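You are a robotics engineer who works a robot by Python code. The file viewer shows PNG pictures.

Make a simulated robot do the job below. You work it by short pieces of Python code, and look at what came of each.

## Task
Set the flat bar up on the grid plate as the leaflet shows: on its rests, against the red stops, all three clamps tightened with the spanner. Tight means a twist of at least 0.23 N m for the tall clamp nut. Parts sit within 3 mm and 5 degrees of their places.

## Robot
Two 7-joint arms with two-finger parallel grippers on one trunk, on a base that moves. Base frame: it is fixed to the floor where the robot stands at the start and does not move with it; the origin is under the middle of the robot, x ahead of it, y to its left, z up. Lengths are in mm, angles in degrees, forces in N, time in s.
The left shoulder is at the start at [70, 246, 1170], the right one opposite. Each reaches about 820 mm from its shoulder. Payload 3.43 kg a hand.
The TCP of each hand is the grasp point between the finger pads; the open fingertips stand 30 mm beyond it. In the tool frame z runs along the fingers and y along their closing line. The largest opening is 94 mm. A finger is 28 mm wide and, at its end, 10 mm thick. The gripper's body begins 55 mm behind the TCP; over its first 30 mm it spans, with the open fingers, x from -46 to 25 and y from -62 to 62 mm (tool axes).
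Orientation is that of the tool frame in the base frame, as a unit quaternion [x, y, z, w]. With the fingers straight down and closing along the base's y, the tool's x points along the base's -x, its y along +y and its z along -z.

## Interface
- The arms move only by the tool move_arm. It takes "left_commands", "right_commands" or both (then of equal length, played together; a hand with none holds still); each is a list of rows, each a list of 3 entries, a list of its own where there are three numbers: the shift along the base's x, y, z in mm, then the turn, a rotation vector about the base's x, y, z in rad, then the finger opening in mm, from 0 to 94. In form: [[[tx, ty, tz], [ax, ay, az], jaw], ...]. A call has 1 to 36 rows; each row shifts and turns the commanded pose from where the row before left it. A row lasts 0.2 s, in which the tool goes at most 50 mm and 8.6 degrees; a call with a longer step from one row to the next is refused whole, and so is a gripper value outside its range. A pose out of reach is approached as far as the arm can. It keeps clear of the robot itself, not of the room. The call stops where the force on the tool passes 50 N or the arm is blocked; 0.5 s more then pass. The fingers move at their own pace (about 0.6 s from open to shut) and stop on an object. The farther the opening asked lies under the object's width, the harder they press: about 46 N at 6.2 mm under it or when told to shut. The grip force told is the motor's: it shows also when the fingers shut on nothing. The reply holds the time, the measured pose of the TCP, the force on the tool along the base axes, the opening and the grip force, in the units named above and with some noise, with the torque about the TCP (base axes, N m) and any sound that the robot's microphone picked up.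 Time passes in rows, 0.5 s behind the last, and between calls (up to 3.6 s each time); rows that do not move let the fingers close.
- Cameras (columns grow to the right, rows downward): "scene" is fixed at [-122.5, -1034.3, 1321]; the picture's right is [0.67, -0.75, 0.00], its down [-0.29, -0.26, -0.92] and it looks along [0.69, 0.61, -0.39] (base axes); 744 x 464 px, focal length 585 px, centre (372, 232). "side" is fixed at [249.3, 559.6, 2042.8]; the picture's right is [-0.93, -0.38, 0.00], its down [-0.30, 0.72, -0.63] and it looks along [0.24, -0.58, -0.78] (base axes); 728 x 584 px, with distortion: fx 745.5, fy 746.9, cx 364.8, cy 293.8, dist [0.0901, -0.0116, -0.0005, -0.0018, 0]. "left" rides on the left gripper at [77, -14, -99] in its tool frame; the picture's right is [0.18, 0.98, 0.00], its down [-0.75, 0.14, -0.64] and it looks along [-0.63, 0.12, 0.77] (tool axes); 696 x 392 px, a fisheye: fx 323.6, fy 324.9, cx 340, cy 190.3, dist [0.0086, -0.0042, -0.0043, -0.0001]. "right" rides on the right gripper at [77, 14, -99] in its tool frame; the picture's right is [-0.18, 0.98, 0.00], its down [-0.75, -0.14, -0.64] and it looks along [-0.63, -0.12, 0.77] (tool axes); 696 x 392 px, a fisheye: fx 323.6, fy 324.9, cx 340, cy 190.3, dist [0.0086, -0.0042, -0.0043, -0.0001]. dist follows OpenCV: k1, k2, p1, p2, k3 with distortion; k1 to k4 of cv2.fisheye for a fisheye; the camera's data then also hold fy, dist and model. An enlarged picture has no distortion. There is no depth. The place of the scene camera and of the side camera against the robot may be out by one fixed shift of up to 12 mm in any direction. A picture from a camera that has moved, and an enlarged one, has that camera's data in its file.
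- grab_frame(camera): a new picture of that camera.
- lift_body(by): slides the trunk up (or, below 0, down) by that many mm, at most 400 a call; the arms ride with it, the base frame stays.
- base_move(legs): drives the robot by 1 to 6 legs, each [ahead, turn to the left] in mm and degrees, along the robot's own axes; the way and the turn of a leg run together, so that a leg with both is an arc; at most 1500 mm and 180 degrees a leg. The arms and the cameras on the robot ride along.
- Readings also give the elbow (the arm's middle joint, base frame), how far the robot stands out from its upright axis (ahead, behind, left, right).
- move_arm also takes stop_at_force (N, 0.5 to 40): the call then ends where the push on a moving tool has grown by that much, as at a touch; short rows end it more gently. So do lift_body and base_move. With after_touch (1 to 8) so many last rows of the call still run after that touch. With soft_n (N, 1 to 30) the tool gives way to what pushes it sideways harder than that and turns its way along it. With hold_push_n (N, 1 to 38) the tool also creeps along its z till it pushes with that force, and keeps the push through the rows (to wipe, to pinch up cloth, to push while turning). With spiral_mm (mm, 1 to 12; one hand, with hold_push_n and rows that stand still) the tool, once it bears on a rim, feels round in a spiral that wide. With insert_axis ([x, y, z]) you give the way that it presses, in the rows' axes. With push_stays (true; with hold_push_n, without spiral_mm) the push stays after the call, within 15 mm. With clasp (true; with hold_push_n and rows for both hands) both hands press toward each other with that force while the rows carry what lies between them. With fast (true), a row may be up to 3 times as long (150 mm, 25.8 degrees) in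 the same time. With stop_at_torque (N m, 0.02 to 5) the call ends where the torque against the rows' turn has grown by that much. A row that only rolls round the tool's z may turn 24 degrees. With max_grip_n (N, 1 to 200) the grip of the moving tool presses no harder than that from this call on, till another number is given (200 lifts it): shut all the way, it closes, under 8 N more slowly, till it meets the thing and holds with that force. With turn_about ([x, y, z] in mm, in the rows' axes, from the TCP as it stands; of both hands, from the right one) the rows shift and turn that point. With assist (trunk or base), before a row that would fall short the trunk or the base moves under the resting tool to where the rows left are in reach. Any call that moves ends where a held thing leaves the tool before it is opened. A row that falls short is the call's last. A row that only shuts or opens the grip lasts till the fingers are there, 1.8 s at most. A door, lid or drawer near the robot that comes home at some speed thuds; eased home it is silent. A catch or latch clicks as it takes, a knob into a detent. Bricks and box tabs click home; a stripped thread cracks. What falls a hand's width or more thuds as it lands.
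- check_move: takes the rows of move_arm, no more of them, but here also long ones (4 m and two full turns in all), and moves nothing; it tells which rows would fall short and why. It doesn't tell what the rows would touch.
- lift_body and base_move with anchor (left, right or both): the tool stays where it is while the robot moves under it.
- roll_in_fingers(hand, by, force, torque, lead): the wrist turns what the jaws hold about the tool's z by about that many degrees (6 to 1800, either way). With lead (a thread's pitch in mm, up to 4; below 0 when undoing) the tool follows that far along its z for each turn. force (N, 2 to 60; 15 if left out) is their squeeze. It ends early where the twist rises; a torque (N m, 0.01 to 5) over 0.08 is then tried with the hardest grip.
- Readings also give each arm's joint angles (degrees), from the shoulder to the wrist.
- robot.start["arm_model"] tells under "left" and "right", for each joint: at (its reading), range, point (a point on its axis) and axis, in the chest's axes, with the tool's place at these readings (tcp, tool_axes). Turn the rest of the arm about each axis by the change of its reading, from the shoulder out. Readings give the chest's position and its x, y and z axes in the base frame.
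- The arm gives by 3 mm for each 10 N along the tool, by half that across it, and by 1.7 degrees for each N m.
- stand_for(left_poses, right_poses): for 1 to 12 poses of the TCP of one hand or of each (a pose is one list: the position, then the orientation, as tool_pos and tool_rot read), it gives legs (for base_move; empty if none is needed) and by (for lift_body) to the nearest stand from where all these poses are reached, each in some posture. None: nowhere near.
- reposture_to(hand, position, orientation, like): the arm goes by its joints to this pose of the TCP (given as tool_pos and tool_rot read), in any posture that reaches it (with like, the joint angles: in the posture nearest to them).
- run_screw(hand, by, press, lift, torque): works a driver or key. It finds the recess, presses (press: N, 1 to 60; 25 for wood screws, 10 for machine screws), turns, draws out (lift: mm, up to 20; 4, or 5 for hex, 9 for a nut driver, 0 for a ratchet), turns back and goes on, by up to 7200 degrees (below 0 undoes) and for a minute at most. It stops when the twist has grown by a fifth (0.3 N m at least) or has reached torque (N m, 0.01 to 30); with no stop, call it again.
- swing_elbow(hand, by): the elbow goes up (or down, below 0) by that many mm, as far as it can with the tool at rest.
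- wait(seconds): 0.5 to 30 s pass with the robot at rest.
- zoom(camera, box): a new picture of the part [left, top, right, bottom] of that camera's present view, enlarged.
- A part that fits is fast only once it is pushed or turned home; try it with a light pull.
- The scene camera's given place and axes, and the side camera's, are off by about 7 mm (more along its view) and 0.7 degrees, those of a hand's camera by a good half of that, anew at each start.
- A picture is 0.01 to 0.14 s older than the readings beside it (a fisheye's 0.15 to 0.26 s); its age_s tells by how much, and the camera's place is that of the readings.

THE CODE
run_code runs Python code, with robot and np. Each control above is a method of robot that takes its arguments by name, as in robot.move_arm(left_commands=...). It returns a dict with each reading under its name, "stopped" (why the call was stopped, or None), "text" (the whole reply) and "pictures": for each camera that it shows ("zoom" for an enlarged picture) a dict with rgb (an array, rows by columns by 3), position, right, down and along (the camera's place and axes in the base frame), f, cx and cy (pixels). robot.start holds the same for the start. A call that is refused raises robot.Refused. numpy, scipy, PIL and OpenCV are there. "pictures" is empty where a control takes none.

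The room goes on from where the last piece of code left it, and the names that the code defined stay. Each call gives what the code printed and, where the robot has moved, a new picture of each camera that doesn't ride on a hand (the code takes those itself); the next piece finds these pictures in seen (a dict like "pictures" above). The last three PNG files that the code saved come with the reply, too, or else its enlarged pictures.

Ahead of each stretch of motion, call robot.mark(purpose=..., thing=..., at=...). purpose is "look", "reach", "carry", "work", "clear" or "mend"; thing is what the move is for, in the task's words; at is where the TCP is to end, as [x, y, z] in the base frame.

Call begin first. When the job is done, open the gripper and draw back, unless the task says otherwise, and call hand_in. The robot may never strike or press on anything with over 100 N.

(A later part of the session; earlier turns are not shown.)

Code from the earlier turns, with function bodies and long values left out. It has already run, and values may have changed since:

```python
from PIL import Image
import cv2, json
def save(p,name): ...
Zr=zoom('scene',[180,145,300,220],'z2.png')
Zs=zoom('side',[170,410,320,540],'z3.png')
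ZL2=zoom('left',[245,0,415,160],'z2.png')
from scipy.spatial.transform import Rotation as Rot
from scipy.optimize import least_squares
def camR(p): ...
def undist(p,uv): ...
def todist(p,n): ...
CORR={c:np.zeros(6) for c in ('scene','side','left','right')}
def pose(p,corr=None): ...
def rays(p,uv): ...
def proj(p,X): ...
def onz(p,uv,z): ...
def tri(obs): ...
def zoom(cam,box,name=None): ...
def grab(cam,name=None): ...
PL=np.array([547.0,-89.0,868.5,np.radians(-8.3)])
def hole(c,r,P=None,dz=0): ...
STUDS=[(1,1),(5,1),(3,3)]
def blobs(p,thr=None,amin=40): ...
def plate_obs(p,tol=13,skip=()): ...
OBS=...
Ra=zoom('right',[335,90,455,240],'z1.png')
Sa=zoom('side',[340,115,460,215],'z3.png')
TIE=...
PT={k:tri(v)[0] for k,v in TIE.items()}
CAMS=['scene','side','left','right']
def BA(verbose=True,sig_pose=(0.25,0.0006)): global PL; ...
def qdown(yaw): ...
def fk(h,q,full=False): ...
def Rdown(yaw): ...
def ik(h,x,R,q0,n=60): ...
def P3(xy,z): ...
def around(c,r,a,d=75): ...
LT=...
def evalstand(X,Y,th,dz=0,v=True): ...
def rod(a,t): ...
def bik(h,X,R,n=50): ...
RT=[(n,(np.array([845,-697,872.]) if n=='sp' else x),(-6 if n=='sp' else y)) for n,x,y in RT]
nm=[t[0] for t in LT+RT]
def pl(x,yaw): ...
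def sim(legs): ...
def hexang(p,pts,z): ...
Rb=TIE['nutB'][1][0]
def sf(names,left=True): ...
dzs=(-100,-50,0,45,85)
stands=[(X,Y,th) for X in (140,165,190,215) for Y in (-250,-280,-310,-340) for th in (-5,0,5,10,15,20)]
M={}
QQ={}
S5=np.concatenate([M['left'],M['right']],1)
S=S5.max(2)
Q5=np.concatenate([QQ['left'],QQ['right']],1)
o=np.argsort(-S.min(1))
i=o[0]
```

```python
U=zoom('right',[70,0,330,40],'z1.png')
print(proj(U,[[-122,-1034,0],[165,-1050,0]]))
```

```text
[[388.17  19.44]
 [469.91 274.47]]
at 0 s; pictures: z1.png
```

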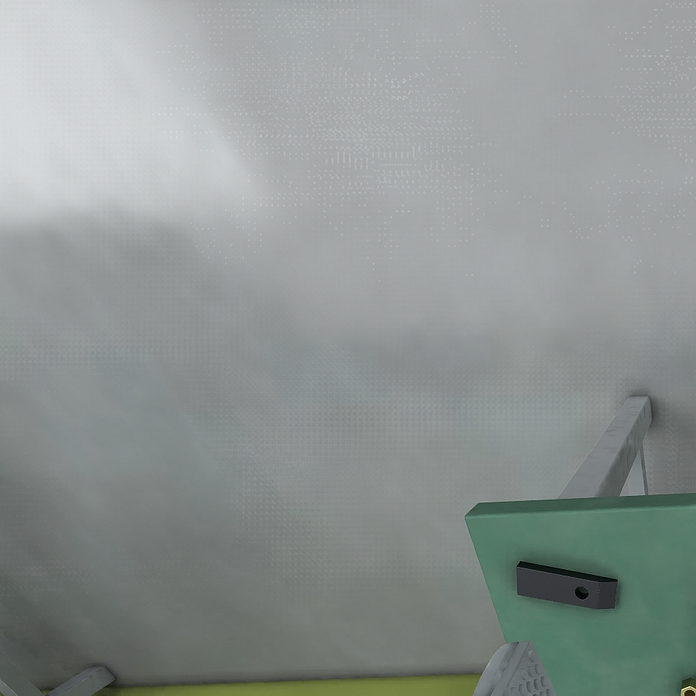

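```python
robot.mark(purpose='reach',thing='rests',at=[593,57,895])
r=robot.base_move(legs=[[0,-60.8],[338,0],[0,70.8]]); print(r['text'])
LAST=r
L=grab('left','l.png');R_=grab('right','r.png')
for h,p in (('left',L),('right',R_)):
    Rt=Rot.from_quat(r[h+'_tool_rot']).as_matrix(); print(h,Rt.T@(p['position']-np.array(r[h+'_tool_pos'])),(Rt.T@camR(p)).round(4).tolist())
```

```text
time: 8.2
left_tool_pos: [717.3, -113.1, 1178.2]
left_tool_rot: [-0.076, 0.997, -0.001, -0.001]
left_ft_force: [0.0, -0.4, -0.2]
left_ft_torque: [0.02, 0.02, 0.01]
left_finger_gap: 93.8
left_grip_force: 0.1
left_joint angles: [143.4, -1.3, 24.2, 63.8, 16.8, -98.4, 52.5]
left_elbow: [388.6, -42.6, 1384.3]
right_tool_pos: [589.4, -886.1, 1178.4]
right_tool_rot: [-0.076, 0.997, 0.001, 0.0]
right_ft_force: [0.5, -0.4, -0.3]
right_ft_torque: [-0.02, -0.02, 0.0]
right_finger_gap: 94.2
right_grip_force: 0.1
right_joint angles: [150.1, 10.3, -68.5, 81.3, 52.8, -94.3, -43.6]
right_elbow: [428.9, -595.0, 1406.4]
trunk travel left (down, up): [-750.0, 90.0]
robot x, y, heading: [161.4, -305.6, 8.5]
stands out: [637.0, 272.0, 309.0, 701.0]
chest position: [164.2, -305.9, 1170.6]
chest axes: [[0.9886, 0.1505, -0.0001], [-0.1505, 0.9886, 0.0005], [0.0001, -0.0005, 1.0]]
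left [ 78.26 -14.32 -98.81] [[0.1853, -0.752, -0.6326], [0.9827, 0.1419, 0.1191], [0.0002, -0.6437, 0.7653]]
right [ 77.79  14.66 -99.58] [[-0.1864, -0.7537, -0.6302], [0.9825, -0.1415, -0.1213], [0.0023, -0.6418, 0.7669]]
at 8 s; pictures: scene, side, l.png, r.png
```

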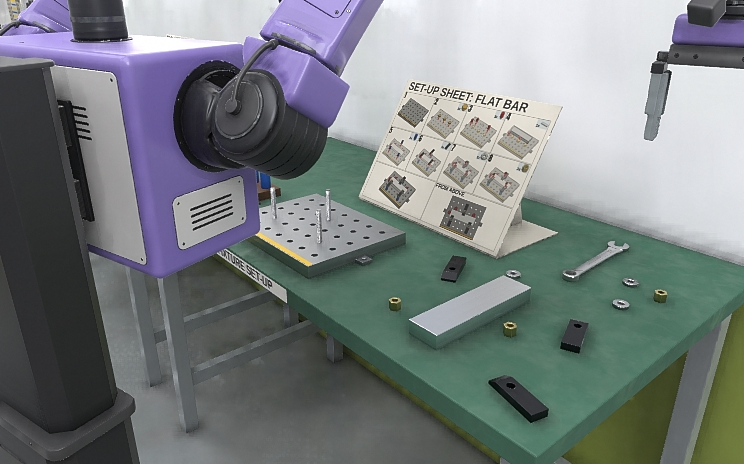

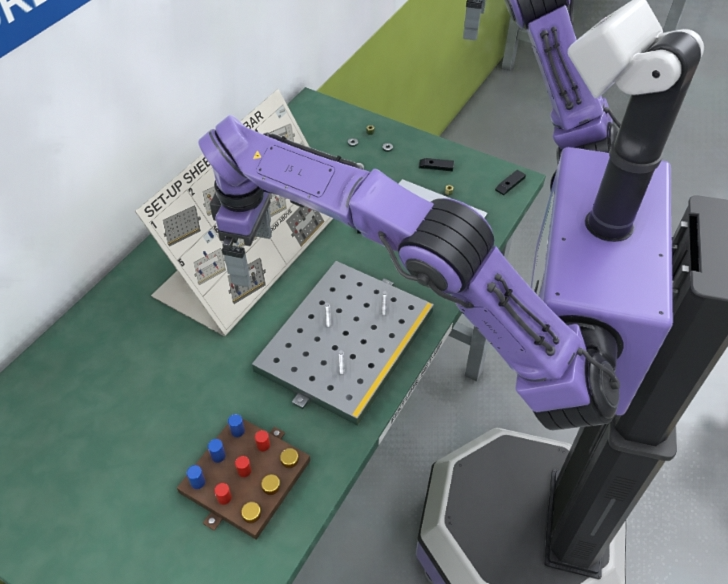

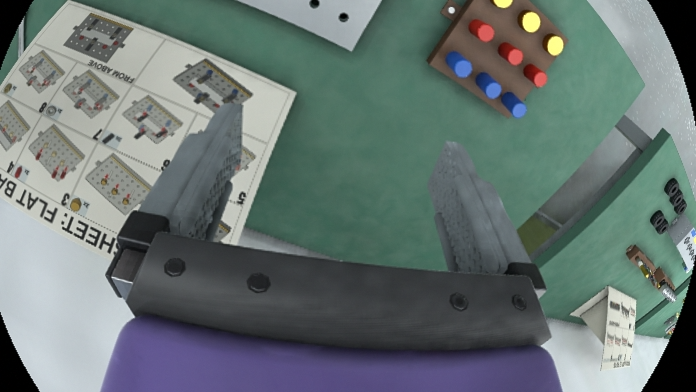

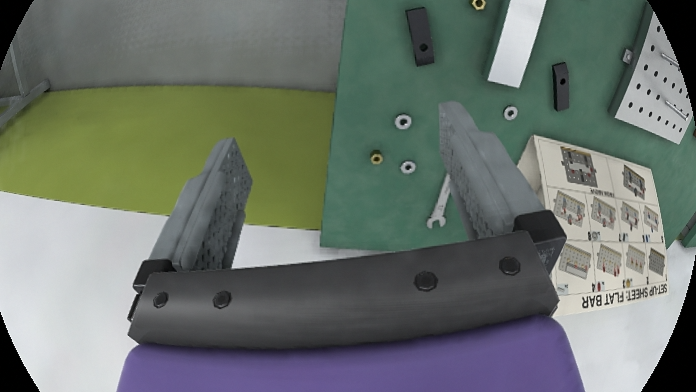

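```python
from scipy import ndimage as ndi
def rect(p,X,half,s=10,ang=0):
    # top-down view on the plane z=X[2]; up = direction ang (deg from +x), left = +90 from it
    n=int(2*half*s)+1; t=(np.arange(n)-(n-1)/2)/s
    a=np.radians(ang); e1=np.array([np.cos(a),np.sin(a),0]); e2=np.array([-np.sin(a),np.cos(a),0])
    G=np.array(X,float)-t[:,None,None]*e1-t[None,:,None]*e2
    uv=proj(p,G.reshape(-1,3)).reshape(n,n,2).astype(np.float32)
    return cv2.remap(p['rgb'],uv[...,0],uv[...,1],cv2.INTER_CUBIC)
def circ(p,X,r,srch=4,dr=0.6,s=10,arc=None):
    im=rect(p,X,r+srch+3,s).astype(np.float32); im=cv2.GaussianBlur(im,(0,0),1.5)
    gx=cv2.Sobel(im,cv2.CV_32F,1,0);gy=cv2.Sobel(im,cv2.CV_32F,0,1); c=(im.shape[0]-1)/2
    th=np.linspace(0,2*np.pi,72,endpoint=False) if arc is None else np.radians(arc)
    ux,uy=-np.sin(th),-np.cos(th)   # th measured from +x toward +y
    def score(D):
        xs=c+(D[:,0:1]+D[:,2:3]*ux)*s; ys=c+(D[:,1:2]+D[:,2:3]*uy)*s
        xs=xs.astype(np.float32);ys=ys.astype(np.float32)
        a=cv2.remap(gx,xs,ys,cv2.INTER_LINEAR);b=cv2.remap(gy,xs,ys,cv2.INTER_LINEAR)
        return np.sqrt(np.linalg.norm(a*ux[:,None]+b*uy[:,None],axis=2)).mean(1)
    def grid(c0,h,st,hr,sr):
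        t=np.arange(-h,h+1e-6,st); rr=np.arange(-hr,hr+1e-6,sr)
        D=np.stack(np.meshgrid(t,t,rr),-1).reshape(-1,3)+c0
        sc=np.concatenate([score(D[i:i+20000]) for i in range(0,len(D),20000)]); return D[sc.argmax()],sc.max()
    d,_=grid([0,0,r],srch,0.2,dr,0.2); d,sc=grid(d,0.25,0.05,0.15,0.05)
    W=np.array(X,float)+[-d[1],-d[0],0]
    return W,d[2],sc
def zoom_at(cam,X,half,name=None,full=None):
    f=full or grab(cam); X=np.array(X,float)
    uv=proj(f,X+np.array([[a,b,0] for a in(-half,0,half) for b in(-half,0,half)]))
    H,W=f['rgb'].shape[:2]
    lo=np.maximum(uv.min(0),0);hi=np.minimum(uv.max(0),[W,H])
    lo=np.minimum(lo,[W-30,H-30]);hi=np.maximum(hi,lo+30)
    return zoom(cam,[lo[0],lo[1],hi[0],hi[1]],name)
def inside(p,X,m=15):
    uv=proj(p,X)[0];H,W=p['rgb'].shape[:2]; return m<uv[0]<W-m and m<uv[1]<H-m
def sheet(items,name,size=232):
    ims=[]
    for p,W,r,lab in items:
        half=r+7; im=rect(p,W,half,(size-1)/2/half); im=cv2.resize(im,(size,size)).copy(); c=size//2
        for t in np.linspace(0,6.283,24,endpoint=False): cv2.circle(im,(int(round(c-.5+r/half*(size-1)/2*np.cos(t))),int(round(c-.5+r/half*(size-1)/2*np.sin(t)))),1,(255,0,255),-1)
        cv2.putText(im,lab,(3,14),0,0.5,(255,255,255),1); ims.append(im)
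    k=min(4,len(ims))
    while len(ims)%k: ims.append(np.zeros_like(ims[0]))
    Image.fromarray(np.vstack([np.hstack(ims[i:i+k]) for i in range(0,len(ims),k)])).save(name)
RAD={'g':14.5,'r':11.0,'b':11.5,'W':11.5,'K':5.75,'n':5.3,'S':4.3}
def tie(cam,keys,full=None,srch=4,add=True):
    full=full or grab(cam); it=[]
    for k in keys:
        r=RAD[k[0]]; z=zoom_at(cam,PT[k],r+14,full=full)
        if not inside(z,PT[k]): print(k,'out'); continue
        W,rr,s=circ(z,PT[k],r,srch); print(cam,k,(W-PT[k])[:2],round(rr,2),round(s,1)); it.append((z,W,rr,k))
        if add: TIE[k].append((z,proj(z,W)[0]))
    return it
def holes(cam,boxes,skip=()):
    for b in boxes:
        v=zoom(cam,b); o=plate_obs(v,tol=8,skip=skip); OBS.extend(o)
        if o: d=np.array([onz(v,x[2],PL[2])-hole(*x[1][1:]) for x in o]); print(cam,len(o),d.mean(0),d.std(0))
holes('left',[[200,0,380,60]]);holes('right',[[610,0,696,140]]);holes('side',[[255,300,375,415]])
it=tie('left',['g0','g1','r0','r1','r2','b0','b1','b2'],L)+tie('right',['W1','W2','W3','nutC','K1','K2','nutB'],R_)
sheet(it,'s.png')
```

```text
left 8 [1.46 1.18 0.  ] [0.05 0.13 0.  ]
right 23 [-0.48 -2.69  0.  ] [0.23 0.23 0.  ]
side 22 [ 0.05 -0.04 -0.  ] [0.04 0.04 0.  ]
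left g0 [1.5 2.4] 14.65 12.3
left g1 [1.3 3. ] 14.3 12.8
left r0 [1.35 2.5 ] 11.4 10.3
left r1 [1.6 2.3] 11.45 10.4
left r2 [1.5 2.2] 11.45 9.8
left b0 [1.8  2.25] 11.95 9.3
left b1 [1.95 1.85] 11.95 11.0
left b2 [2.2 1.8] 11.95 11.0
right W1 [ 0.   -1.45] 12.25 14.4
right W2 [-0.05 -1.65] 12.25 14.0
right W3 [-0.2 -1.5] 12.25 14.3
right nutC [ 0.   -1.25] 5.3 15.2
right K1 [ 0.1 -1.5] 5.7 10.0
right K2 [ 0.   -1.15] 5.75 9.0
right nutB [-0.25 -1.15] 5.35 16.5
at 8 s; pictures: s.png
```

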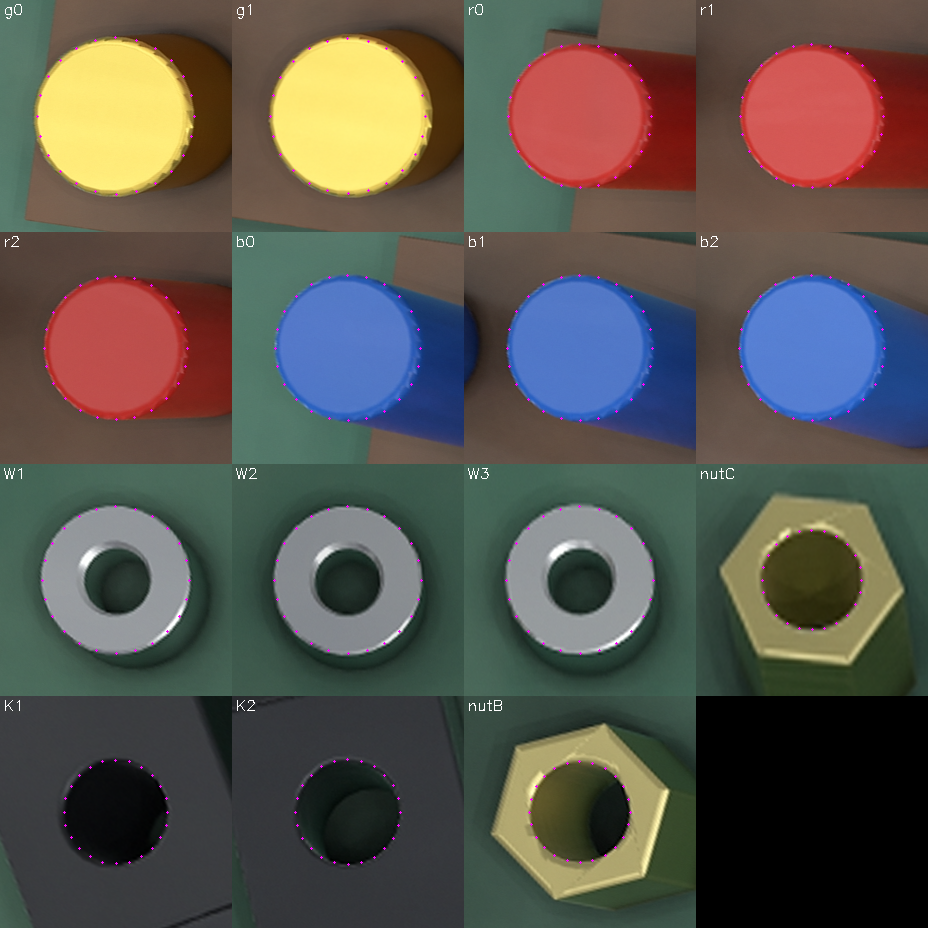

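```python
RAD.update(g=14.7,r=11.45,b=11.95,W=12.25)
Q=BA()
for k,v in Q.items(): print(k,v[:3],np.degrees(v[3:]))
Q=BA(sig_pose=(0.8,0.002))
for k,v in Q.items(): print(k,v[:3],np.degrees(v[3:]))
```

```text
scene [0.93 6.97 2.71] [ 0.1  -0.07 -0.05] sd [2.39 1.85 1.71] rms 0.4
side [-0.85 -1.65  5.91] [ 0.3   0.02 -0.09] sd [2.82 2.56 2.02] rms 0.26
left [ 1.    0.85 -0.36] [ 0.14 -0.11 -0.43] sd [1.53 1.63 1.63] rms 0.29
right [ 1.25  0.09 -0.66] [-0.14  0.32 -0.03] sd [1.58 1.76 1.75] rms 0.37
plate [547.1  -91.76 865.61] -8.04 sd [1.47 1.52 1.72]
worst [('right', ('h', 2, 4), np.float64(2.5)), ('left', 'b2', np.float64(1.4)), ('scene', 'b2', np.float64(1.1)), ('scene', ('h', 2, 4), np.float64(1.0)), ('scene', ('h', 2, 4), np.float64(1.0)), ('side', 'Bfl', np.float64(1.0))]
('left', np.float64(498.0), np.float64(91.1), np.float64(1276.5)) [0.12 0.36 0.04] [-0.04  0.01  0.02]
('right', np.float64(256.6), np.float64(-623.6), np.float64(1278.1)) [-0.21 -0.13 -0.01] [ 0.01 -0.03 -0.03]
('left', np.float64(642.3), np.float64(-138.9), np.float64(1277.2)) [-0.11 -0.35 -0.05] [ 0.04 -0.01 -0.03]
('right', np.float64(510.3), np.float64(-883.6), np.float64(1278.0)) [0.22 0.13 0.01] [-0.02  0.03  0.03]
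scene [0.15 7.26 2.34] [ 0.11 -0.01 -0.03] sd [2.55 1.92 1.88] rms 0.39
side [-1.41 -2.29  5.98] [ 0.29  0.06 -0.04] sd [3.14 2.63 2.11] rms 0.25
left [ 0.16  1.05 -0.43] [ 0.17 -0.11 -0.31] sd [1.72 1.8  1.77] rms 0.24
right [ 0.75 -0.51 -0.86] [-0.12  0.28  0.02] sd [1.72 1.86 1.83] rms 0.36
plate [546.95 -92.35 865.67] -8.1 sd [1.75 1.7  1.77]
worst [('right', ('h', 2, 4), np.float64(2.4)), ('left', 'b2', np.float64(1.1)), ('scene', 'b2', np.float64(1.0)), ('scene', ('h', 2, 4), np.float64(1.0)), ('side', 'Bfl', np.float64(1.0)), ('scene', ('h', 2, 4), np.float64(0.9))]
('left', np.float64(498.0), np.float64(91.1), np.float64(1276.5)) [ 0.19  0.78 -0.05] [-0.02 -0.    0.  ]
('right', np.float64(256.6), np.float64(-623.6), np.float64(1278.1)) [-0.24 -0.08 -0.17] [-0.01 -0.01 -0.03]
('left', np.float64(642.3), np.float64(-138.9), np.float64(1277.2)) [-0.17 -0.65  0.01] [ 0.05 -0.02 -0.06]
('right', np.float64(510.3), np.float64(-883.6), np.float64(1278.0)) [0.32 0.03 0.08] [-0.01  0.06  0.03]
at 8 s; pictures: none, as the robot has not moved
```

```python
Q=BA(False,sig_pose=(0.6,0.0015))
MOUNT={'left':(np.array([77.,-14,-99]),None),'right':(np.array([77.,14,-99]),None)}
def mountR(h):
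    s=1 if h=='left' else -1
    R=np.array([[0.1853*s,-0.7538,-0.6305],[0.9827,0.1422*s,0.1189*s],[0,-0.6416,0.7670]]);U,S,Vt=np.linalg.svd(R);return U@Vt
def intool(p):
    q=dict(p);h=p['cam'];R=mountR(h);q['position']=MOUNT[h][0];q['right'],q['down'],q['along']=R.T;return q
def ony(p,uv,y):
    o,d=rays(p,uv); return o+d*((y-o[1])/d[:,1])[:,None]
def yrect(p,y,name):
    xs=np.arange(25,-25,-0.08);zs=np.arange(-20,40,0.08)
    G=np.stack(np.broadcast_arrays(xs[None,:],np.float64(y),zs[:,None]),-1)
    uv=proj(intool(p),G.reshape(-1,3)).reshape(len(zs),len(xs),2).astype(np.float32)
    im=cv2.remap(p['rgb'],uv[...,0],uv[...,1],cv2.INTER_CUBIC)
    for x in(-14,0,14): c=int((25-x)/0.08); im[::6,c]=[255,0,0]
    for z in(0,30): c=int((z+20)/0.08); im[c,::6]=[255,0,0]
    return im
F1=zoom('left',[170,90,270,230],'z1.png');F2=zoom('left',[415,130,515,270],'z2.png')
Image.fromarray(np.hstack([yrect(F1,-47,0),yrect(F2,47,0)])).save('s.png')
```

```text
at 8 s; pictures: z1.png, z2.png, s.png
```

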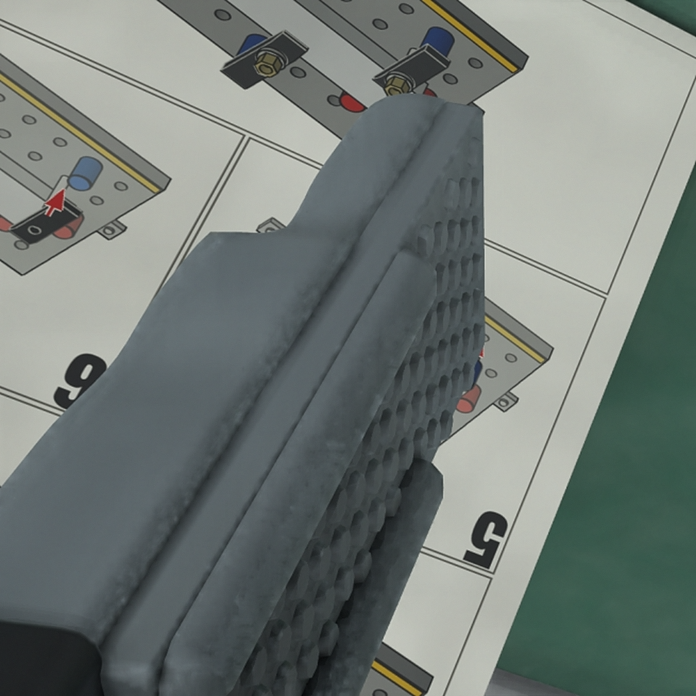

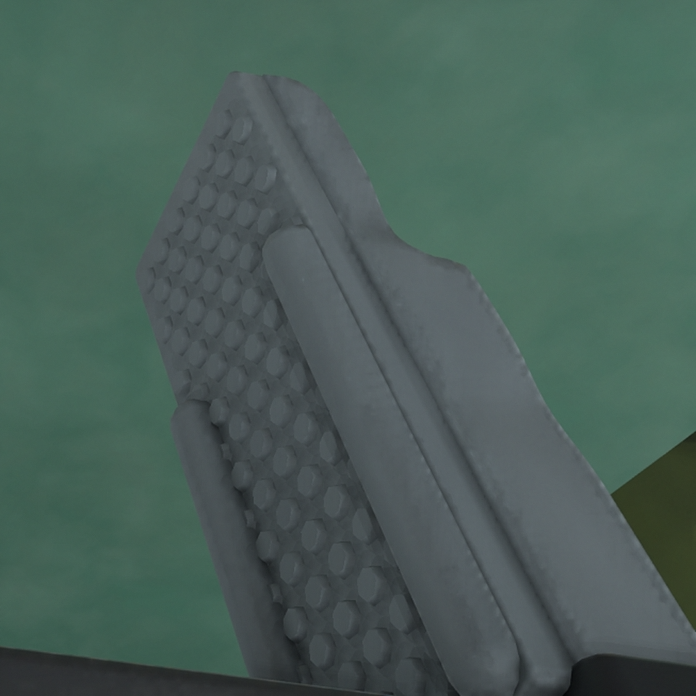

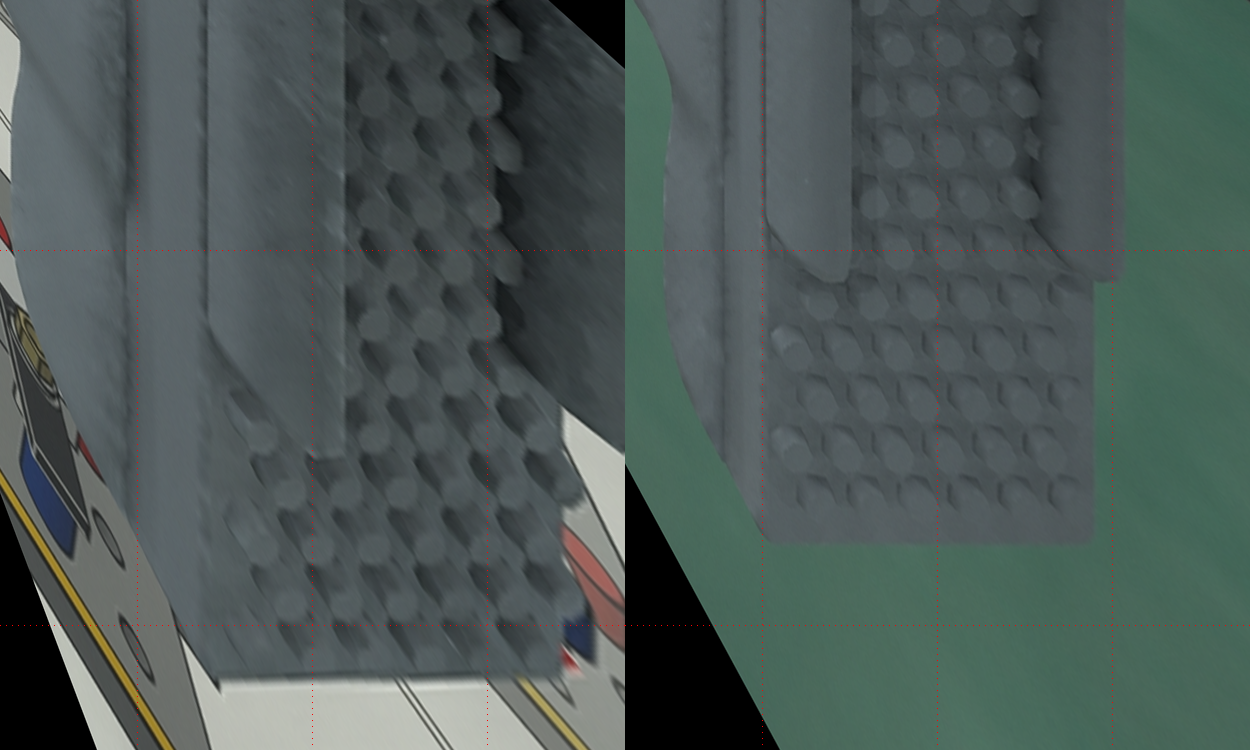

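```python
from scipy.spatial.transform import Slerp
def RD(yaw): return Rot.from_quat(qdown(yaw))
def yawof(R): x=R.as_matrix()[:,1]; return np.degrees(np.arctan2(-x[0],x[1]))
CMD={h:[np.array(LAST[h+'_tool_pos'],float),RD(8.66),94.] for h in('left','right')}
def path(h,wps,v=42,w=7.5,blend=40,end=0.35,start=None):
    p0,R0,j0=start or CMD[h]
    P=[np.array(p0,float)];Rs=[R0];J=[j0]
    for p,r,j in wps:
        P.append(np.array(p,float));Rs.append(Rs[-1] if r is None else (r if isinstance(r,Rot) else RD(r)));J.append(J[-1] if j is None else j)
    P=np.array(P);n=len(P)-1; Ls=np.maximum(np.linalg.norm(np.diff(P,axis=0),axis=1),1e-6)
    u=np.linspace(0,n,400*n+1); X=np.stack([np.interp(u,np.arange(n+1),P[:,i]) for i in range(3)],1)
    bl=np.broadcast_to(blend,(max(n-1,1),))
    for k in range(1,n):
        b=min(bl[k-1],Ls[k-1]*(0.5 if k>1 else 0.95),Ls[k]*(0.5 if k<n-1 else 0.95))
        if b<0.5: continue
        ua,ub=k-b/Ls[k-1],k+b/Ls[k]; A=P[k]+(P[k-1]-P[k])*b/Ls[k-1];B=P[k]+(P[k+1]-P[k])*b/Ls[k]
        m=(u>ua)&(u<ub); t=np.interp(u[m],[ua,k,ub],[0,.5,1])[:,None]; X[m]=(1-t)**2*A+2*t*(1-t)*P[k]+t*t*B
    RR=Slerp(np.arange(n+1),Rot.concatenate(Rs))(u); JJ=np.interp(u,np.arange(n+1),J)
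    d=np.linalg.norm(np.diff(X,axis=0),axis=1); a=np.degrees((RR[1:]*RR[:-1].inv()).magnitude())
    c=np.maximum.reduce([d/v,a/w,np.abs(np.diff(JJ))/30])+1e-9; s=np.r_[0,np.cumsum(c)]; S=s[-1]; sm=(s[1:]+s[:-1])/2
    sp=np.minimum(1,np.minimum(np.sqrt(0.12+0.8*sm),np.sqrt(end**2*0.3+0.6*(S-sm))))
    T=np.r_[0,np.cumsum(c/sp)]; N=max(1,int(np.ceil(T[-1]))); ui=np.interp(np.linspace(0,T[-1],N+1),T,u)
    Xi=np.stack([np.interp(ui,u,X[:,i]) for i in range(3)],1); Ri=Slerp(np.arange(n+1),Rot.concatenate(Rs))(np.clip(ui,0,n)); Ji=np.interp(ui,np.arange(n+1),J)
    rows=[[(Xi[i+1]-Xi[i]).tolist(),(Ri[i+1]*Ri[i].inv()).as_rotvec().tolist(),float(Ji[i+1])] for i in range(N)]
    return rows
def still(j,n=1): return [[[0,0,0],[0,0,0],float(j)] for _ in range(n)]
def after(h,rows,start=None):
    p,R,j=start or CMD[h]
    for t,a,j in rows: p=p+np.array(t);R=Rot.from_rotvec(a)*R
    return [p,R,j]
def show(h,r):
    p=np.array(r[h+'_tool_pos']);R=Rot.from_quat(r[h+'_tool_rot'])
    print(f"t={r['time']} {h} pos",p,'err',p-CMD[h][0],'rot err',np.degrees((R*CMD[h][1].inv()).as_rotvec()),'yaw',round(yawof(R),1),'F',r[h+'_ft_force'],'T',r[h+'_ft_torque'],'gap',r[h+'_finger_gap'],'grip',r[h+'_grip_force'],'| stopped:',r['stopped'])
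    known=('time','left_','right_','trunk','robot x','stands','chest')
    ex=[l for l in r['text'].split('\n') if not l.startswith(known)]
    print('   q',r[h+'_joint angles'],'chest z',r['chest position'][2],ex if ex else '')
def run(h,rows,check=True,**kw):
    global LAST
    if check:
        c=robot.check_move(**{h+'_commands':rows})['text']
        if 'every row is in reach' not in c: raise RuntimeError(c)
    r=robot.move_arm(**{h+'_commands':rows},**kw); LAST=r
    CMD[h]=after(h,rows); show(h,r)
    if r['stopped'] or any(k in kw for k in('hold_push_n','soft_n')):
        CMD[h][0]=np.array(r[h+'_tool_pos'],float)
    return r
def go(h,wps,tail=(),kw={},**k): return run(h,path(h,wps,**k)+list(tail),**kw)
YAW=np.degrees(PL[3])
robot.mark(purpose='reach',thing='rests',at=[float(PT['g2'][0]),float(PT['g2'][1]),894])
r=go('left',[(P3(PT['g2'],1000)+[10,-15,0],YAW,46),(P3(PT['g2'],945),YAW,44)],blend=60)
L=grab('left','l.png')
F3=zoom('left',[225,85,335,230],'z1.png');F4=zoom('left',[345,105,455,255],'z2.png')
```

```text
t=10.8 left pos [591.8  56.3 943.7] err [-1.44 -1.37 -1.3 ] rot err [0.24 0.1  0.06] yaw -8.0 F [-0.5, -0.1, 0.0] T [0.0, 0.0, 0.01] gap 45.2 grip 0.1 | stopped: None
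   q [144.6, 23.2, 6.3, 108.8, -23.2, -48.1, 15.9] chest z 1169.7 ["left joints allow a turn about the tool's z of: [220.0, -200.0]"]
at 11 s; pictures: scene, side, l.png, z1.png, z2.png
```

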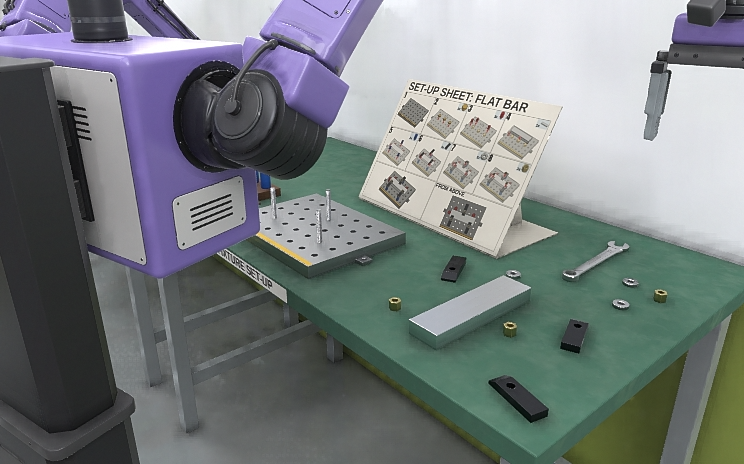

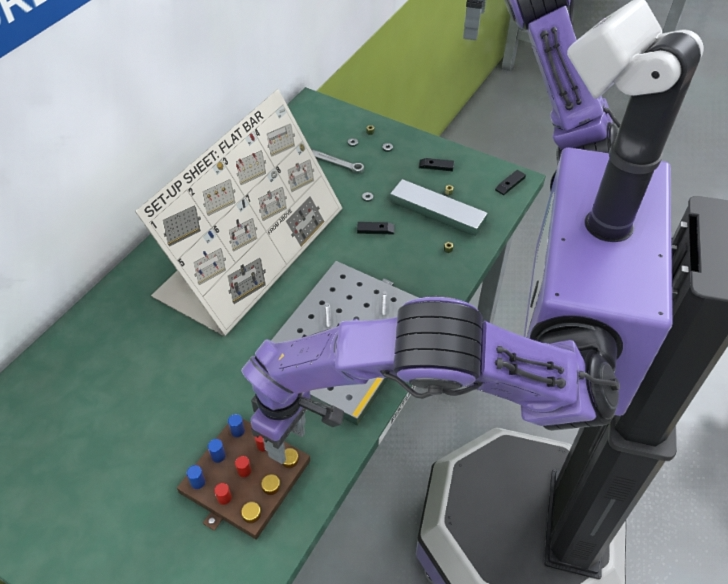

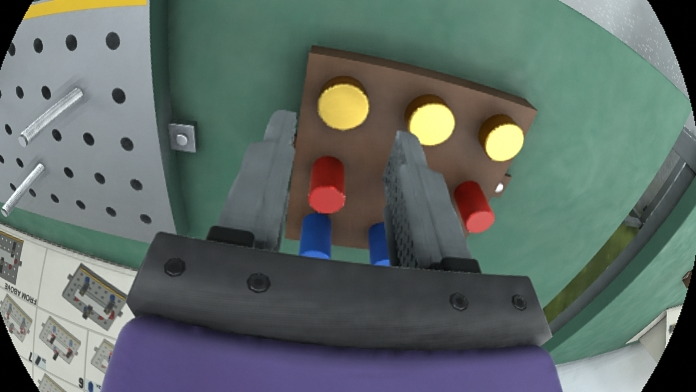

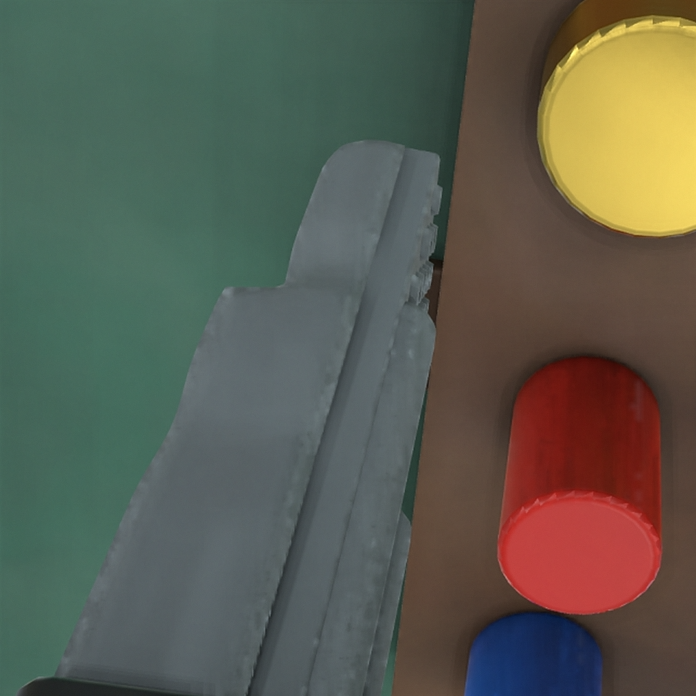

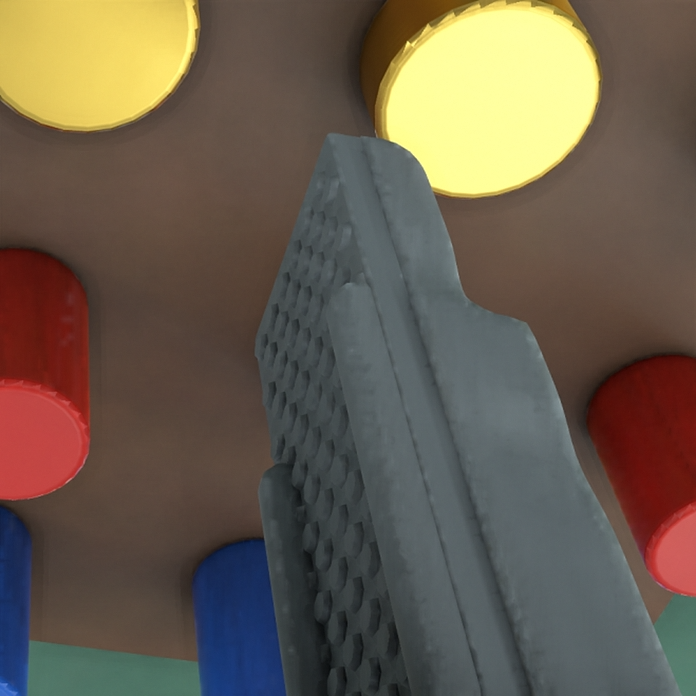

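```python
FING={'left':[(F1,(483,114),93.8,-1,1),(F2,(234,71),93.8,1,1),(F3,(440,155),45.2,-1,1),(F4,(329,134),45.2,1,1),(F2,(136,275),93.8,1,-1),(F4,(255,352),45.2,1,-1),(F1,(484,335),93.8,-1,-1)]}
def fingfit(h):
    def f(x):
        out=[]
        for p,uv,gap,s,n in FING[h]:
            q=intool(p); o,R=pose(q,np.r_[x[:3],CORR[h][3:]]); c=(np.array([n*x[4],s*(gap/2+x[3]),30])-o)@R
            out+=list(todist(p,c[:2]/c[2])[0]-uv)
        return out
    s=least_squares(f,[0,0,0,1,14]); print(s.x,'res',s.fun.round(1),'cam in tool',MOUNT[h][0]+mountR(h)@s.x[:3]); return s.x
fingfit('left')
holes('left',[[20,10,170,120],[20,110,170,240]])
it=tie('left',['g0','g2','r2','r0'],L); sheet(it,'s.png')
Q=BA(sig_pose=(0.6,0.0015))
for k,v in Q.items(): print(k,v[:3],np.degrees(v[3:]))
fingfit('left')
```

```text
[-1.33 -2.35 -0.09  0.51 13.5 ] res [ -1.3  -3.   -1.2   1.2  -0.1   1.6   0.2   0.    1.   -0.7   1.6 -10.1   0.3  10.6] cam in tool [ 78.58 -15.66 -97.56]
left 9 [0.2  5.25 0.  ] [0.4  1.06 0.  ]
left 13 [-0.76  4.41  0.  ] [0.53 0.88 0.  ]
left g0 [1.4 1.2] 14.15 13.3
left g2 [0.95 1.25] 14.25 12.7
left r2 [-0.15  1.2 ] 11.35 10.8
left r0 [-0.3  0.1] 11.35 9.5
scene [0.48 7.53 2.8 ] [ 0.11  0.01 -0.01] sd [2.48 1.89 1.77] rms 0.39
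side [-2.54 -2.84  6.64] [ 0.29  0.08 -0.01] sd [2.99 2.59 2.06] rms 0.27
left [-0.62  1.68 -0.39] [ 0.18 -0.17 -0.35] sd [1.57 1.68 1.68] rms 0.36
right [ 0.59 -0.22 -0.24] [-0.12  0.27  0.04] sd [1.61 1.81 1.78] rms 0.36
plate [547.97 -92.7  865.36] -8.13 sd [1.56 1.57 1.75]
worst [('right', ('h', 2, 4), np.float64(2.4)), ('left', 'g0', np.float64(1.3)), ('left', 'b2', np.float64(1.1)), ('scene', ('h', 2, 4), np.float64(1.0)), ('scene', 'b2', np.float64(1.0)), ('left', 'g0', np.float64(1.0))]
('left', np.float64(498.0), np.float64(91.1), np.float64(1276.5)) [0.34 0.64 0.53] [-0.06  0.05  0.07]
('right', np.float64(256.6), np.float64(-623.6), np.float64(1278.1)) [-0.15 -0.03 -0.04] [-0.01 -0.02 -0.03]
('left', np.float64(642.3), np.float64(-138.9), np.float64(1277.2)) [ 0.03 -0.74  0.46] [0.04 0.   0.  ]
('right', np.float64(510.3), np.float64(-883.6), np.float64(1278.0)) [0.19 0.02 0.03] [-0.    0.04  0.03]
('left', np.float64(514.2), np.float64(52.9), np.float64(1042.9)) [-0.41  0.18 -1.26] [ 0.03 -0.07 -0.12]
[-1.19 -2.35 -0.09  0.5  13.5 ] res [ -1.3  -3.   -1.1   1.2  -0.2   1.6   0.1   0.    1.1  -0.6   1.5 -10.1   0.4  10.5] cam in tool [ 78.61 -15.52 -97.56]
at 11 s; pictures: s.png
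```

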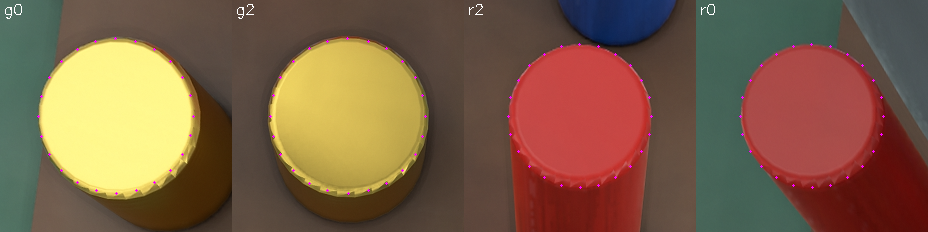

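```python
def dropview(pos):
    global OBS
    same=lambda p: np.allclose(p['position'],pos,atol=0.01)
    OBS[:]=[o for o in OBS if not same(o[0])]
    for k in TIE: TIE[k][:]=[o for o in TIE[k] if not same(o[0])]
old=L; L=grab('left'); print(old['position'],L['position'],old['age_s'],L['age_s'])
dropview(old['position'])
F3=zoom('left',[225,85,335,230],'z1.png');F4=zoom('left',[345,105,455,255],'z2.png')
holes('left',[[20,10,170,120],[20,110,170,240]])
it=tie('left',['g0','g2','r2','r0'],L)
```

```text
[ 514.2   52.9 1042.9] [ 514.2   52.9 1042.9] 0.194 0.194
left 9 [-0.01  3.36  0.  ] [0.26 0.7  0.  ]
left 13 [-0.59  2.71  0.  ] [0.31 0.56 0.  ]
left g0 [0.5 0.3] 14.1 13.4
left g2 [0.25 0.7 ] 14.25 12.9
left r2 [-0.25  0.65] 11.35 10.9
left r0 [0.   0.05] 11.4 10.0
at 11 s; pictures: z1.png, z2.png
```

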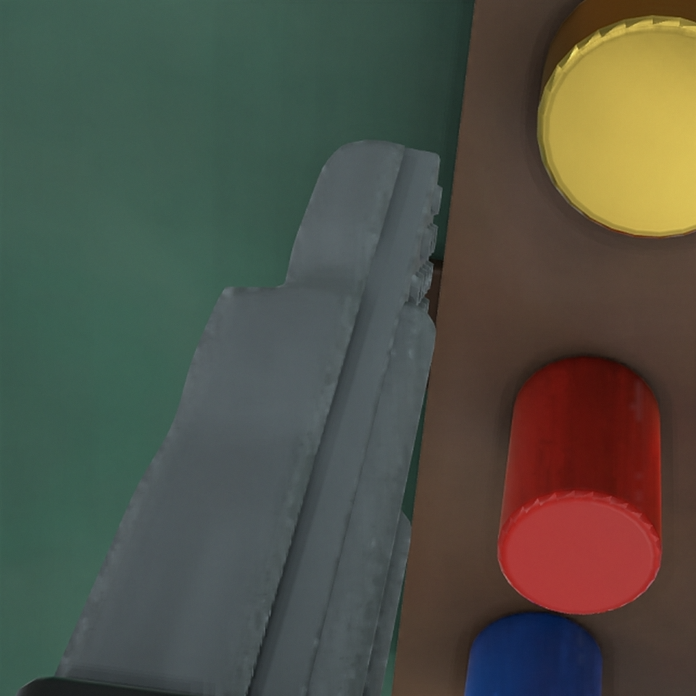

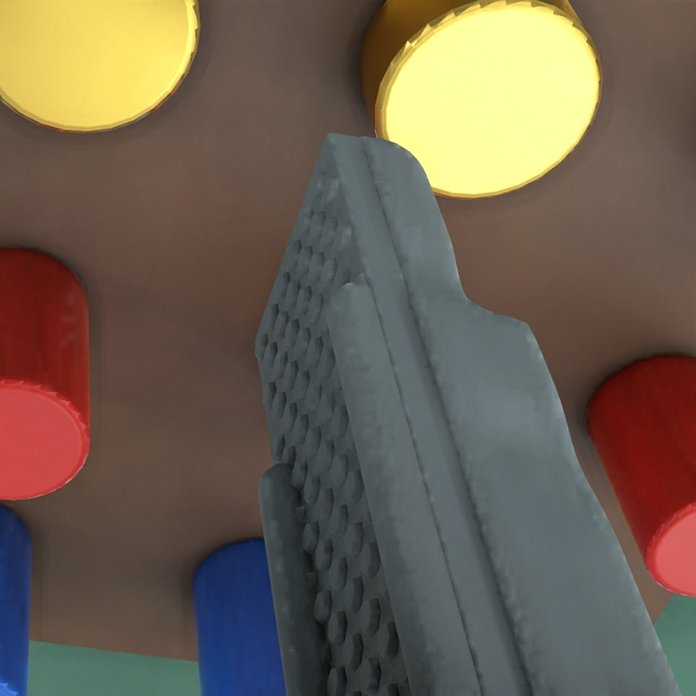

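```python
FING['left']=FING['left'][:5]
xf=fingfit('left')
import inspect
HPRI={'left':(xf[:3].copy(),0.6)}
def BA(verbose=True,sig_pose=(0.8,0.0015)):
    global PL
    obs=list(OBS)+[(p,k,np.array(uv,float)) for k,v in TIE.items() for p,uv in v]
    names=list(TIE); keys={}
    ky=lambda p:(p['cam'],)+tuple(float(a) for a in np.round(p['position'],1))
    for p,k,uv in obs:
        if p['cam'] in('left','right'): keys.setdefault(ky(p),len(keys))
    N=np.array([undist(p,uv)[0] for p,k,uv in obs]); D=np.c_[N,np.ones(len(N))]; D/=np.linalg.norm(D,axis=1)[:,None]
    O=np.array([p['position'] for p,k,uv in obs],float); R0=np.array([camR(p) for p,k,uv in obs])
    ci=np.array([CAMS.index(p['cam']) for p,k,uv in obs]); ki=np.array([keys.get(ky(p),-1) for p,k,uv in obs])
    ish=np.array([isinstance(k,tuple) for p,k,uv in obs]); cr=np.array([k[1:] if isinstance(k,tuple) else (0,0) for p,k,uv in obs],float)
    pi=np.array([0 if isinstance(k,tuple) else names.index(k) for p,k,uv in obs])
    w=np.array([min(p['f'],2000)/(0.7 if isinstance(k,tuple) else 1.5) for p,k,uv in obs])
    E1=np.cross(D,[0,1,0.]);E1/=np.linalg.norm(E1,axis=1)[:,None];E2=np.cross(D,E1); nk=len(keys)
    x0=np.r_[np.concatenate([CORR[c] for c in CAMS]),PL,np.zeros(6*nk),np.concatenate([PT[k] if k in PT else tri(TIE[k])[0] for k in names])]
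    pri=np.array([[6,6,8,.008,.008,.008]]*2+[[2.5,2.5,2.5,.0045,.0045,.0045]]*2).ravel(); mu=np.zeros(24)
    for h,(m,s) in HPRI.items(): i=6*CAMS.index(h); mu[i:i+3]=m; pri[i:i+3]=s
    def f(x):
        C=x[:24].reshape(4,6);P=x[24:28];Q=np.r_[x[28:28+6*nk].reshape(nk,6),np.zeros((1,6))];X=x[28+6*nk:].reshape(-1,3)
        a=P[3];H=np.c_[P[0]+40*(cr[:,1]*np.cos(a)+cr[:,0]*np.sin(a)),P[1]+40*(cr[:,1]*np.sin(a)-cr[:,0]*np.cos(a)),np.full(len(cr),P[2])]
        W=np.where(ish[:,None],H,X[pi]); c=C[ci]+Q[ki]
        v=np.einsum('ni,nij->nj',W-O,R0)-c[:,:3]
        v=Rot.from_rotvec(-c[:,3:]).apply(v); v/=np.linalg.norm(v,axis=1)[:,None]
        return np.r_[(v*E1).sum(1)*w,(v*E2).sum(1)*w,(x[:24]-mu)/pri,(Q[:-1]/np.repeat(sig_pose,3)).ravel()]
    s=least_squares(f,x0,loss='soft_l1',f_scale=2.5,x_scale='jac'); x=s.x
    for i,c in enumerate(CAMS): CORR[c]=x[6*i:6*i+6]
    PL=x[24:28]
    for i,k in enumerate(names): PT[k]=x[28+6*nk+3*i:28+6*nk+3*i+3]
    r=np.hypot(s.fun[:len(obs)],s.fun[len(obs):2*len(obs)]); sd=np.sqrt(np.diag(np.linalg.inv(s.jac.T@s.jac)))
    Q={k:x[28+6*j:34+6*j] for k,j in keys.items()}
    if verbose:
        for i,c in enumerate(CAMS): print(c,CORR[c][:3],np.degrees(CORR[c][3:]),'sd',sd[6*i:6*i+3],'rms',np.sqrt((r[ci==i]**2).mean()).round(2))
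        print('plate',PL[:3],np.degrees(PL[3]).round(2),'sd',sd[24:27])
        for k,v in Q.items(): print(k,v[:3],np.degrees(v[3:]))
    return Q
Q=BA()
def toolfrom(h,o,Rc):
    # true camera pose -> tool pose
    Rm=mountR(h); c=CORR[h]; Rt=Rc@(Rm@Rot.from_rotvec(c[3:]).as_matrix()).T
    return o-Rt@(MOUNT[h][0]+Rm@c[:3]),Rot.from_matrix(Rt)
o,Rc=pose(L,CORR['left']+Q[('left',514.2,52.9,1042.9)]); tp,tR=toolfrom('left',o,Rc)
print('tool by vision',tp,np.degrees((tR*CMD['left'][1].inv()).as_rotvec()),'cmd',CMD['left'][0])
for k in ['g0','g1','g2','r0','r1','r2','b0','b1','b2']: print(k,PT[k])
print('rack top',tri([(Zs,(655,208)),(ZL2,(185,72)),(Zr,(246,357))]))
```

```text
[-1.23 -2.34 -0.57  0.57 13.61] res [-0.  -2.8 -1.3  1.1  0.3  1.6  0.6  0.   0.5  0.2] cam in tool [ 78.9  -15.61 -97.94]
scene [ 0.03 10.46  1.32] [ 0.11 -0.01 -0.03] sd [2.34 1.23 1.25] rms 0.37
side [ 0.28 -1.63  8.2 ] [ 0.28  0.08 -0.05] sd [2.8  2.35 1.49] rms 0.24
left [-1.2  -2.02 -0.57] [ 0.17 -0.13 -0.36] sd [0.58 0.6  0.58] rms 0.3
right [-0.59 -2.8  -0.01] [-0.1   0.28  0.01] sd [1.04 1.5  1.3 ] rms 0.35
plate [545.35 -93.66 863.2 ] -8.1 sd [0.89 0.8  0.83]
('left', 498.0, 91.1, 1276.5) [0.48 0.86 0.61] [-0.04  0.03  0.06]
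('right', 256.6, -623.6, 1278.1) [-0.41 -0.21  0.01] [-0.02 -0.01 -0.03]
('left', 642.3, -138.9, 1277.2) [ 0.3  -0.73  0.52] [0.02 0.02 0.01]
('right', 510.3, -883.6, 1278.0) [ 0.35 -0.05 -0.01] [0.   0.04 0.03]
('left', 514.2, 52.9, 1042.9) [-0.76  0.47 -1.29] [ 0.03 -0.06 -0.12]
tool by vision [591.8   55.34 945.06] [0.1  0.1  0.02] cmd [593.24  57.67 945.  ]
g0 [607.36 165.04 872.48]
g1 [599.4  110.99 872.35]
g2 [591.9   56.2  872.44]
r0 [661.62 157.27 891.43]
r1 [653.85 103.09 891.47]
r2 [646.15  48.51 891.49]
b0 [715.98 149.69 897.8 ]
b1 [708.31  95.33 897.8 ]
b2 [700.58  40.98 897.61]
rack top (array([563.57,  34.54, 857.72]), [1.1, 0.6, 1.2])
at 11 s; pictures: none, as the robot has not moved
```

```python
CMD['left'][0]=np.array([591.8,55.9,943.8]); TZ=PL[2]-25; RK=858.2
r=go('left',[(P3(PT['g2'],RK+33),YAW,40)],tail=still(23),v=25)
```

```text
t=12.7 left pos [593.5  57.7 892.3] err [1.6 1.5 1.1] rot err [0.   0.   0.06] yaw -8.0 F [-0.5, 0.6, -0.2] T [-0.01, -0.01, -0.02] gap 29.0 grip 44.5 | stopped: None
   q [136.2, 21.9, 6.0, 106.7, -26.7, -40.1, 14.4] chest z 1169.7 ["left joints allow a turn about the tool's z of: [220.0, -210.0]"]
at 13 s; pictures: scene, side
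```

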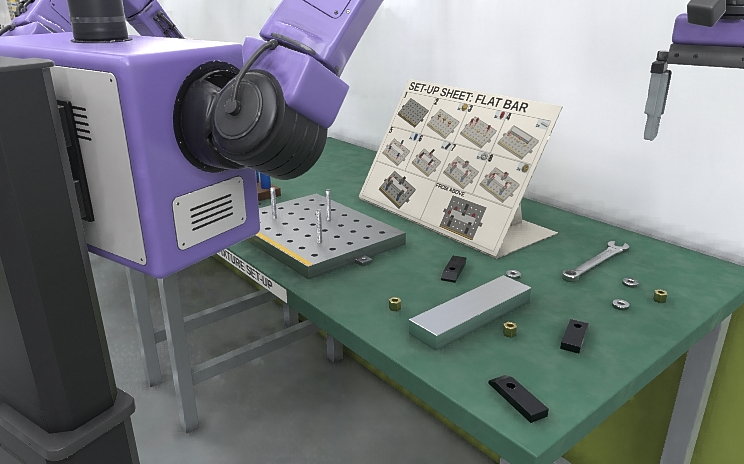

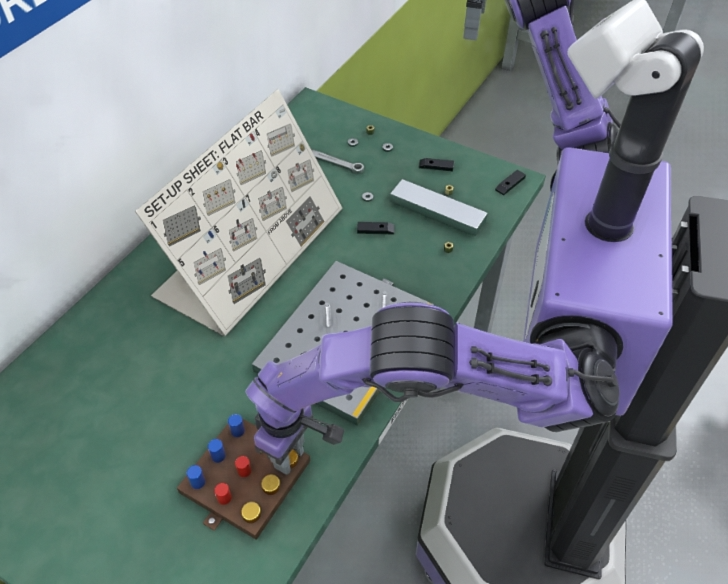

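```python
FIX={}
def key(p): return (p['cam'],)+tuple(float(a) for a in np.round(p['position'],1))
def pose(p,corr=None):
    c=CORR[p['cam']]+FIX.get(key(p),0) if corr is None else corr
    R=camR(p); return np.array(p['position'],float)+R@c[:3], R@Rot.from_rotvec(c[3:]).as_matrix()
USED=set()
def locate(h,ties=(),full=None,boxes=None,use_holes=True,verbose=True):
    full=full or grab(h); FIX.pop(key(full),None); ob=[]
    if use_holes:
        H=np.array([hole(c,r) for c in range(7) for r in range(5) if (c,r) not in STUDS and (c,r) not in USED]); 
        o,R=pose(full); cz=(H-o)@R; uv=proj(full,H); m=(cz[:,2]>0.35*np.linalg.norm(cz,axis=1))&(uv[:,0]>15)&(uv[:,0]<680)&(uv[:,1]>5)&(uv[:,1]<245)
        if boxes is None:
            boxes=[]
            if m.sum():
                lo=np.maximum(uv[m].min(0)-16,0);hi=np.minimum(uv[m].max(0)+16,[696,270]); nx=int(np.ceil((hi[0]-lo[0])/260))
                ex=np.linspace(lo[0],hi[0],nx+1); boxes=[[max(ex[i]-12,0),lo[1],min(ex[i+1]+12,696),hi[1]] for i in range(nx)]
        for b in boxes:
            try: v=zoom(h,b)
            except robot.Refused as e: continue
            ob+=[(p,hole(*k[1:]),uv_,1.) for p,k,uv_ in plate_obs(v,tol=7,skip=USED)]
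    for k in ties:
        r=RAD[k[0]]; z=zoom_at(h,PT[k],r+14,full=full)
        if not inside(z,PT[k]): continue
        W,rr,s=circ(z,PT[k],r,4,dr=0.2 if k[0] in 'g' else 0.4)
        ob.append((z,PT[k],proj(z,W)[0],0.4))
    if not ob: print('nothing seen'); return full,None,None
    N=np.array([undist(p,uv)[0] for p,X,uv,w in ob]); D=np.c_[N,np.ones(len(N))]; D/=np.linalg.norm(D,axis=1)[:,None]; X=np.array([o[1] for o in ob]); w=np.array([o[3] for o in ob])
    def f(x):
        o,R=pose(full,CORR[h]+x); v=(X-o)@R; d=np.linalg.norm(v,axis=1)[:,None]
        return np.r_[((v/d-D)*d*w[:,None]/0.08).ravel(),x/np.repeat([1.0,0.002],3)]
    s=least_squares(f,np.zeros(6),loss='soft_l1',x_scale=np.repeat([1,.003],3)); FIX[key(full)]=s.x
    tp,tR=toolfrom(h,*pose(full))
    if verbose: print(f'locate n={len(ob)} rms',round(float(np.sqrt((s.fun[:-6]**2).mean())*0.08),2),'fix',s.x[:3],np.degrees(s.x[3:]),'tool',tp,'-cmd',tp-CMD[h][0],'rot',np.degrees((tR*CMD[h][1].inv()).as_rotvec()))
    return full,tp,tR
L,tp,tR=locate('left',['g0','r2'])
z=zoom_at('left',PT['g2'],30,'z1.png',full=L); W,rr,s=circ(z,PT['g2'],14.3,3); print(W,rr,'in tool',tR.inv().apply(W-tp)); sheet([(z,W,rr,'g2')],'s.png',400); save(L,'l.png')
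```

```text
locate n=18 rms 0.04 fix [1.37 0.36 1.17] [-0.08  0.04 -0.05] tool [592.58  57.07 891.44] -cmd [0.67 0.87 0.24] rot [-0.08 -0.01  0.05]
[592.05  57.25 872.44] 14.950000000000001 in tool [ 0.55  0.13 19.  ]
at 13 s; pictures: z1.png, s.png, l.png
```

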